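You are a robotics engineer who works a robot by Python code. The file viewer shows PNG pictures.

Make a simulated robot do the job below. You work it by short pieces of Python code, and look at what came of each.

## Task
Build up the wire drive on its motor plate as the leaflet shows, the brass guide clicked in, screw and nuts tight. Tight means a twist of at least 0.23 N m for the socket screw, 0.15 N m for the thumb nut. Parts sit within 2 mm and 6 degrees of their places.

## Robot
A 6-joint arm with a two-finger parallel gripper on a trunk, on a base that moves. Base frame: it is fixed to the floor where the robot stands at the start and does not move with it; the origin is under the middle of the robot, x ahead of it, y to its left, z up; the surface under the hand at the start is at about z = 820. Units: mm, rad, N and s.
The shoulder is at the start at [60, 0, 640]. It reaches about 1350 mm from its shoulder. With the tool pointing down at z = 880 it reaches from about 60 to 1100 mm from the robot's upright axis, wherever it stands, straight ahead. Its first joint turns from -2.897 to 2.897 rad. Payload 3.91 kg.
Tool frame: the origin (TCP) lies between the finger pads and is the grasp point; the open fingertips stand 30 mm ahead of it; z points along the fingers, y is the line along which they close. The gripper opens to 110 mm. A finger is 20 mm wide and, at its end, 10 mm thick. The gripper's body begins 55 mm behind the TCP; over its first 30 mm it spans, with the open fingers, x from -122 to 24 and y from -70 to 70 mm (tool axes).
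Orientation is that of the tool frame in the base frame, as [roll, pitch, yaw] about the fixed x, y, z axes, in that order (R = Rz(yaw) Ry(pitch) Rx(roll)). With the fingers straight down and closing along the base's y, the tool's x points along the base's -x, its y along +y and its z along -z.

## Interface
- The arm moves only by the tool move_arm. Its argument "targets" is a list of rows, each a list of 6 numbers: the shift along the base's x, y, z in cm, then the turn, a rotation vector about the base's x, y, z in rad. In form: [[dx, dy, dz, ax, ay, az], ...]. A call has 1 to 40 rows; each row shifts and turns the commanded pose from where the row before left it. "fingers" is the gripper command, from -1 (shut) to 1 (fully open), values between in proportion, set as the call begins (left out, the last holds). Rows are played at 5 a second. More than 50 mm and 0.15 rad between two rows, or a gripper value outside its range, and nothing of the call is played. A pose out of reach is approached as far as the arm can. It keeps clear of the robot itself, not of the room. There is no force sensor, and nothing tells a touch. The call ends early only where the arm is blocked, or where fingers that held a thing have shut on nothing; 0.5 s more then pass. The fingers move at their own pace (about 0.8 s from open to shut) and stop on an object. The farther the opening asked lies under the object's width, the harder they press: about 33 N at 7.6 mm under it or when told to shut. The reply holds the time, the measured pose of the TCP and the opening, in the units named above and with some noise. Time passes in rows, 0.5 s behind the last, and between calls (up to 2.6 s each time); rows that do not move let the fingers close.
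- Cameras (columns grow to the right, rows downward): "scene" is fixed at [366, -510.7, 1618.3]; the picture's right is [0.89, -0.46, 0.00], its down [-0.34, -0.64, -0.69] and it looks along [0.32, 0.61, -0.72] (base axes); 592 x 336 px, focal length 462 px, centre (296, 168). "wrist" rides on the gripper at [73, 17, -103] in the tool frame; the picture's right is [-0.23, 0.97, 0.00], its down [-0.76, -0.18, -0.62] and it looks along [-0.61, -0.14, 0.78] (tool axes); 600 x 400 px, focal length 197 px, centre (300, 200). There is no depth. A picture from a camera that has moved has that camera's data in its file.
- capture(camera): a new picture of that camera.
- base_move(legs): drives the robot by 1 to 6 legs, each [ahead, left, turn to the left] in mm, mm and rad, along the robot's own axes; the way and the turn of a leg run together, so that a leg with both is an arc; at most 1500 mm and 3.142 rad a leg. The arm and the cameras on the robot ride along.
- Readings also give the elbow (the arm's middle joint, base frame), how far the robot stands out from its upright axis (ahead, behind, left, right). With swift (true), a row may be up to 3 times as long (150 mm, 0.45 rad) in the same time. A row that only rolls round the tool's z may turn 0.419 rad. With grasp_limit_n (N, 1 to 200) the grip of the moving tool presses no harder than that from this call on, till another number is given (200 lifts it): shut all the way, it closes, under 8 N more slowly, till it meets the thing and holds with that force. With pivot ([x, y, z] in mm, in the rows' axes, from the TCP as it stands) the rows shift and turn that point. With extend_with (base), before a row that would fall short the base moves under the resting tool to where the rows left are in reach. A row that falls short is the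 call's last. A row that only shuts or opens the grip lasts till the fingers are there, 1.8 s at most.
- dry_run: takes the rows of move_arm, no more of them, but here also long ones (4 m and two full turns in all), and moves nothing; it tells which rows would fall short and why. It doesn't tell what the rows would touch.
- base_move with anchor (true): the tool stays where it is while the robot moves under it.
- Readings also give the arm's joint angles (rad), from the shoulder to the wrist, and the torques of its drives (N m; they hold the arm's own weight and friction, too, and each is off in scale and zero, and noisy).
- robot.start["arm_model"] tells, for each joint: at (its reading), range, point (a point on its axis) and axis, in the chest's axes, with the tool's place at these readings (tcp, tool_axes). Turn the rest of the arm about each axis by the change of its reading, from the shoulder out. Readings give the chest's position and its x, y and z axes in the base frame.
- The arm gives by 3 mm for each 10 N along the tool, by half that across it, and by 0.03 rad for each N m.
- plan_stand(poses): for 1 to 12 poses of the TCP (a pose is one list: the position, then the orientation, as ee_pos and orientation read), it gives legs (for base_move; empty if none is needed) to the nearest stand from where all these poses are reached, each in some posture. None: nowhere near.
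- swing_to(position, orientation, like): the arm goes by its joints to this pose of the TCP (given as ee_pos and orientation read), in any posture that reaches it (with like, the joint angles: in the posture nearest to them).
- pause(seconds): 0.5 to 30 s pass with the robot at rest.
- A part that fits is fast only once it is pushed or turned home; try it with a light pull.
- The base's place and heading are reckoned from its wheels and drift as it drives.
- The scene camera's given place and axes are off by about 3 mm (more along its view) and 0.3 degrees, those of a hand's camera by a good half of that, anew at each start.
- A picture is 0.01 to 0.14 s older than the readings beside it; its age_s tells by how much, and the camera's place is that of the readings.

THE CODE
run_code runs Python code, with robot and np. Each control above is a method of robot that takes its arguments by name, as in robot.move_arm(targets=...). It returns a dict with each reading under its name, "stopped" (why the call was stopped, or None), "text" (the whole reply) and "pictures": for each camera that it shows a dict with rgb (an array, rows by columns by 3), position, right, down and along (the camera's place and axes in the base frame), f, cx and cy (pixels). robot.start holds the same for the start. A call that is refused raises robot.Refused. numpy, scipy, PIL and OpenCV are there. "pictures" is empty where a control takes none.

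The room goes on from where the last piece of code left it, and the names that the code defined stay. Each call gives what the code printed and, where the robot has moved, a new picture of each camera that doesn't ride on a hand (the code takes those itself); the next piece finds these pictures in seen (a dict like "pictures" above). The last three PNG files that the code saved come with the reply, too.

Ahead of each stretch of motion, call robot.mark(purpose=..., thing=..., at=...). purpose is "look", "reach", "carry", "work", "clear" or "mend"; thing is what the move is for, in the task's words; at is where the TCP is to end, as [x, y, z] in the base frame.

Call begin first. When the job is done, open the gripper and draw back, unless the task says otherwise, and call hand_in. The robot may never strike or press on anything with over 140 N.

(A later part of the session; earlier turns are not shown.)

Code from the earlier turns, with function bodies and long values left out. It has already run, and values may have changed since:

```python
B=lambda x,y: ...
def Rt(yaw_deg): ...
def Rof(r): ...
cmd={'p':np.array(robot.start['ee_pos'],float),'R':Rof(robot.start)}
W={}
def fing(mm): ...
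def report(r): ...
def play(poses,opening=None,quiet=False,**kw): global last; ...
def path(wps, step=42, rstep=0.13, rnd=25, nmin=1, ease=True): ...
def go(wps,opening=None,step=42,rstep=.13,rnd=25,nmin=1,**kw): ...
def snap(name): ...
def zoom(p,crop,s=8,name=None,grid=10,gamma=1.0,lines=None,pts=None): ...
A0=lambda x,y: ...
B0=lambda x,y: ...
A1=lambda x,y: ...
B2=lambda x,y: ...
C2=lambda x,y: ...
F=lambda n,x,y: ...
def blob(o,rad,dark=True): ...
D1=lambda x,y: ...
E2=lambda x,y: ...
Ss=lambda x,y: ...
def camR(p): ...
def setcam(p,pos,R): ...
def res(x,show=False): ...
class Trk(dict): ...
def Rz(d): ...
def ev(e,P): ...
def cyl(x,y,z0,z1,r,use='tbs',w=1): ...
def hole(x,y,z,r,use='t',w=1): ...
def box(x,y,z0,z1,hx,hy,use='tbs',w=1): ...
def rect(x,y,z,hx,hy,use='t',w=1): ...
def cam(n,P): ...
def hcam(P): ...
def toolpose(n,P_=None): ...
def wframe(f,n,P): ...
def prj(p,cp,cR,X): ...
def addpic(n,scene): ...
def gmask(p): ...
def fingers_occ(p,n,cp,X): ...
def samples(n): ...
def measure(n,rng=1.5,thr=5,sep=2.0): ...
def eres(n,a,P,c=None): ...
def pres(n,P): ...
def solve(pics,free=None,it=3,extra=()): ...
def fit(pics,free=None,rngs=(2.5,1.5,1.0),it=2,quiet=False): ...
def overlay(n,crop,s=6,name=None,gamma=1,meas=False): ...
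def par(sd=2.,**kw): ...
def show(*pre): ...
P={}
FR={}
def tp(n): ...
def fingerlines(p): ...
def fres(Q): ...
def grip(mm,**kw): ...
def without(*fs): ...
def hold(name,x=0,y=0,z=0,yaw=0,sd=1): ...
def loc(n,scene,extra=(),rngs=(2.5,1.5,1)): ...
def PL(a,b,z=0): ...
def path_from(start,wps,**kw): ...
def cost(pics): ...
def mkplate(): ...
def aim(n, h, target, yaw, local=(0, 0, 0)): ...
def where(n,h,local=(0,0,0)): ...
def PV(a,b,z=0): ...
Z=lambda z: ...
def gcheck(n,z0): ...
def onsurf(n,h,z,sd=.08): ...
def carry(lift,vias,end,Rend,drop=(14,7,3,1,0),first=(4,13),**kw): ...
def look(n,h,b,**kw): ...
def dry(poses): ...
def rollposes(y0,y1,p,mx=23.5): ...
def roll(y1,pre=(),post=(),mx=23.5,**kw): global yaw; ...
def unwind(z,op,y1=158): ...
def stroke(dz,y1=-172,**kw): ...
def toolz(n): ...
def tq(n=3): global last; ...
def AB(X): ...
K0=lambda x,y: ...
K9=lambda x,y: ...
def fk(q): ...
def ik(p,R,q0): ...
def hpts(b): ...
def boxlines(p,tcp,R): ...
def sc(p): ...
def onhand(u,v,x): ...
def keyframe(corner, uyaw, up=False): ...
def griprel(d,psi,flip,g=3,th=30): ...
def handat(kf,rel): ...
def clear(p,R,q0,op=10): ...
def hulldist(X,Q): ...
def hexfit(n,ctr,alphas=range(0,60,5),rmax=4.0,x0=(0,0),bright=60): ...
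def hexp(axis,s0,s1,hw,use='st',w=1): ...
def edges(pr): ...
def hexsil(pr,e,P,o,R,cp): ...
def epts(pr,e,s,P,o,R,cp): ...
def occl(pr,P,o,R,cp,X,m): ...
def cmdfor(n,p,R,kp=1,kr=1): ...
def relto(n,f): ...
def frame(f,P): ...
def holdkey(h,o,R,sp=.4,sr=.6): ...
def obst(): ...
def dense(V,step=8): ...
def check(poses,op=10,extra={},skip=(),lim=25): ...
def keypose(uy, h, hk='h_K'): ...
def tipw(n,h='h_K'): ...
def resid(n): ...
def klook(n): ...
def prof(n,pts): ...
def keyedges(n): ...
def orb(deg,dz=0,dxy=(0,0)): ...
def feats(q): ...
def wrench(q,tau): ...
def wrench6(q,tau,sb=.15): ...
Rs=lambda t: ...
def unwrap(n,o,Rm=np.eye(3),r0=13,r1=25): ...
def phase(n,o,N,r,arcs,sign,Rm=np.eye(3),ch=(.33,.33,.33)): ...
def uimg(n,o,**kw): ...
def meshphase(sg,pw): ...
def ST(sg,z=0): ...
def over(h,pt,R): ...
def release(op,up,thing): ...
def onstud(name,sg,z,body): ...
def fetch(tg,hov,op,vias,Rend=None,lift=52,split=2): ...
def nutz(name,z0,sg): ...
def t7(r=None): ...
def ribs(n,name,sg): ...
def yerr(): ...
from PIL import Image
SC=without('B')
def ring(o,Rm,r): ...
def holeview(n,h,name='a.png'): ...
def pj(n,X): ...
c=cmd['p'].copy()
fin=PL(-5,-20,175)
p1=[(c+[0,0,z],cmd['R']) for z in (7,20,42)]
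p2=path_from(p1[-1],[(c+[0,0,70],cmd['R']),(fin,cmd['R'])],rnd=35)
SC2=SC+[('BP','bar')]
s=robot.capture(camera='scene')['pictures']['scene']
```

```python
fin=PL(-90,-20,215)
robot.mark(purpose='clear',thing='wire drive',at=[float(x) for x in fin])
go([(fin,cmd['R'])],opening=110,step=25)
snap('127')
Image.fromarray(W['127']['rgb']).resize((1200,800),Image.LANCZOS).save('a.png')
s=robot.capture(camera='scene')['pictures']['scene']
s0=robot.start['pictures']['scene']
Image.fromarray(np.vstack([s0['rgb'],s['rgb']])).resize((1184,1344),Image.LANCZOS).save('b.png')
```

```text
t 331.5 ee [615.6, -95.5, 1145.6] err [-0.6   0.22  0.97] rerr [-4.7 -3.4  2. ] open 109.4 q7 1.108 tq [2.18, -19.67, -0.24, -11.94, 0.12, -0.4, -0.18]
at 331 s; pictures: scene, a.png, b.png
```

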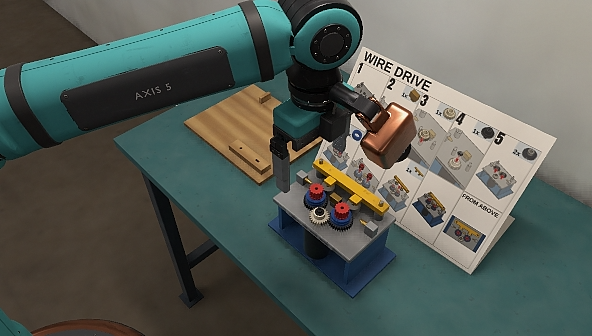

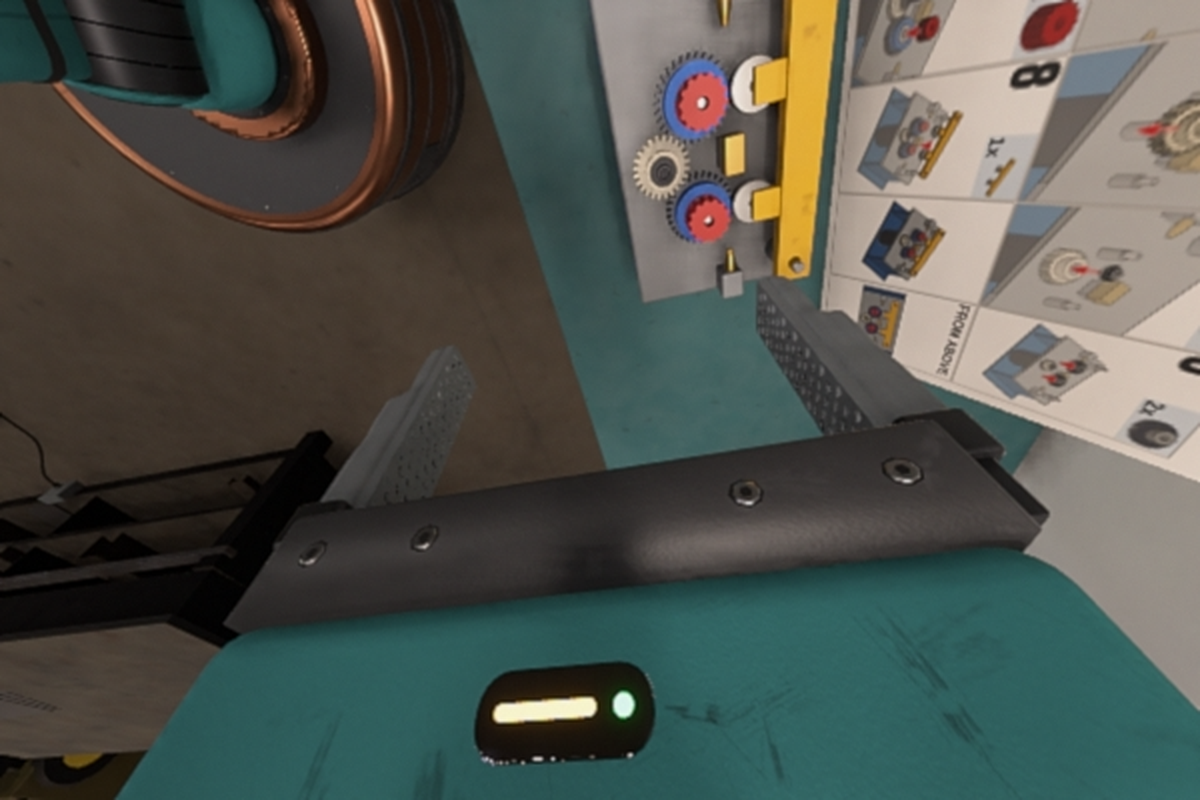

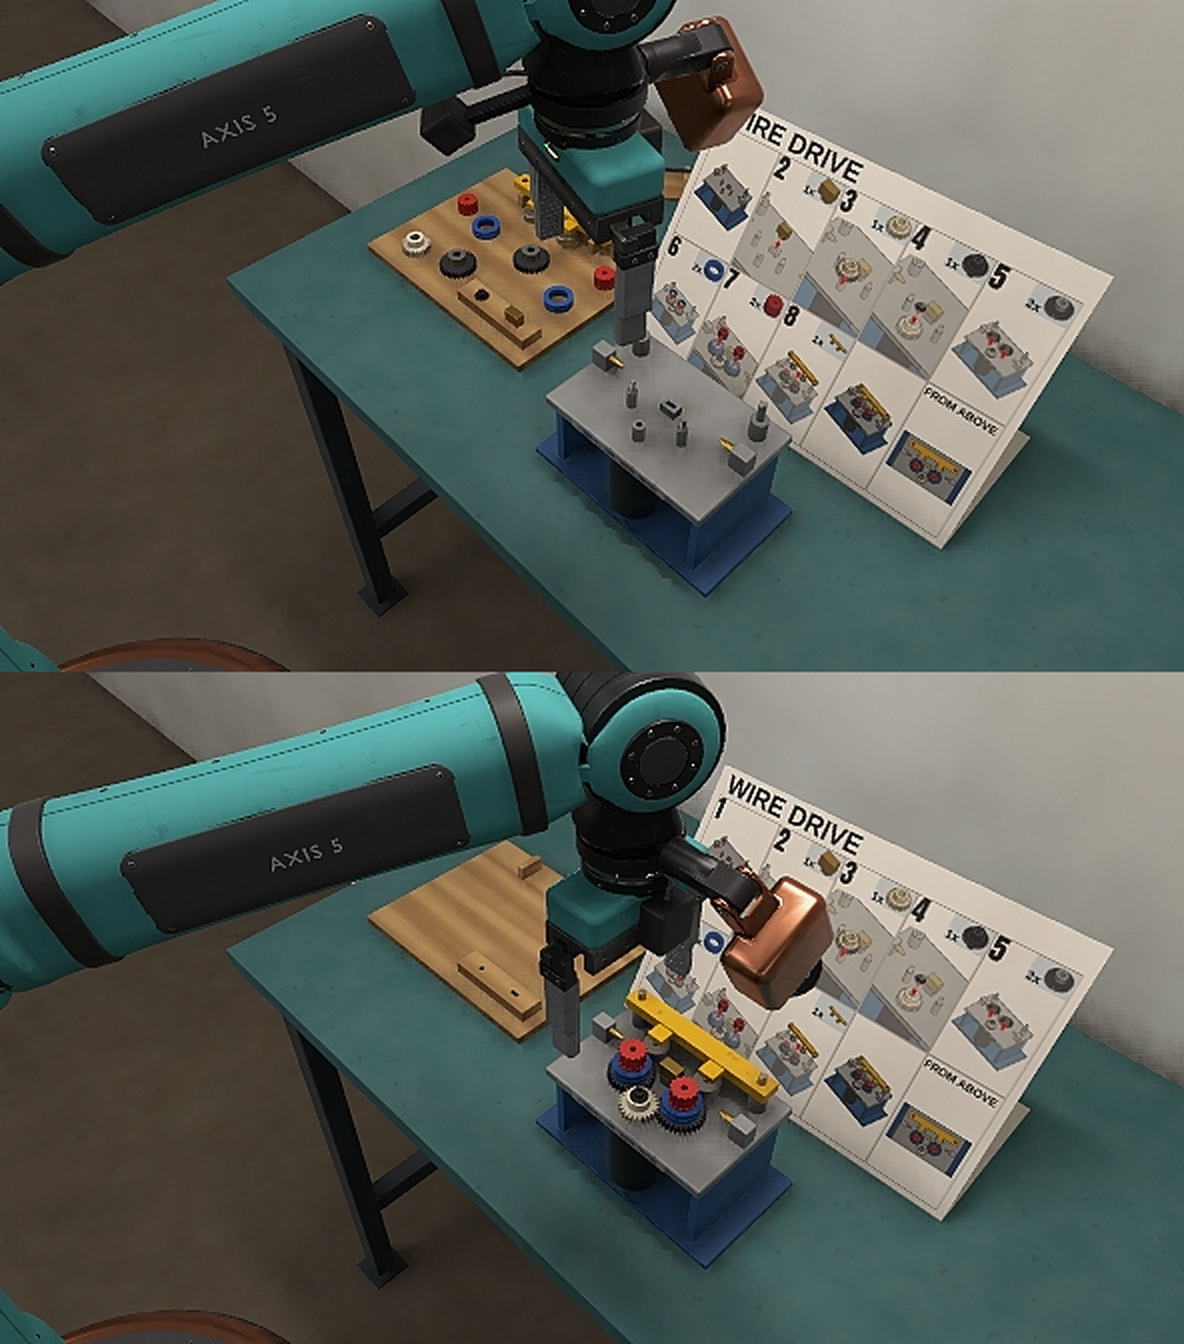

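Request:
hand_in()

```text
Handed in.
```

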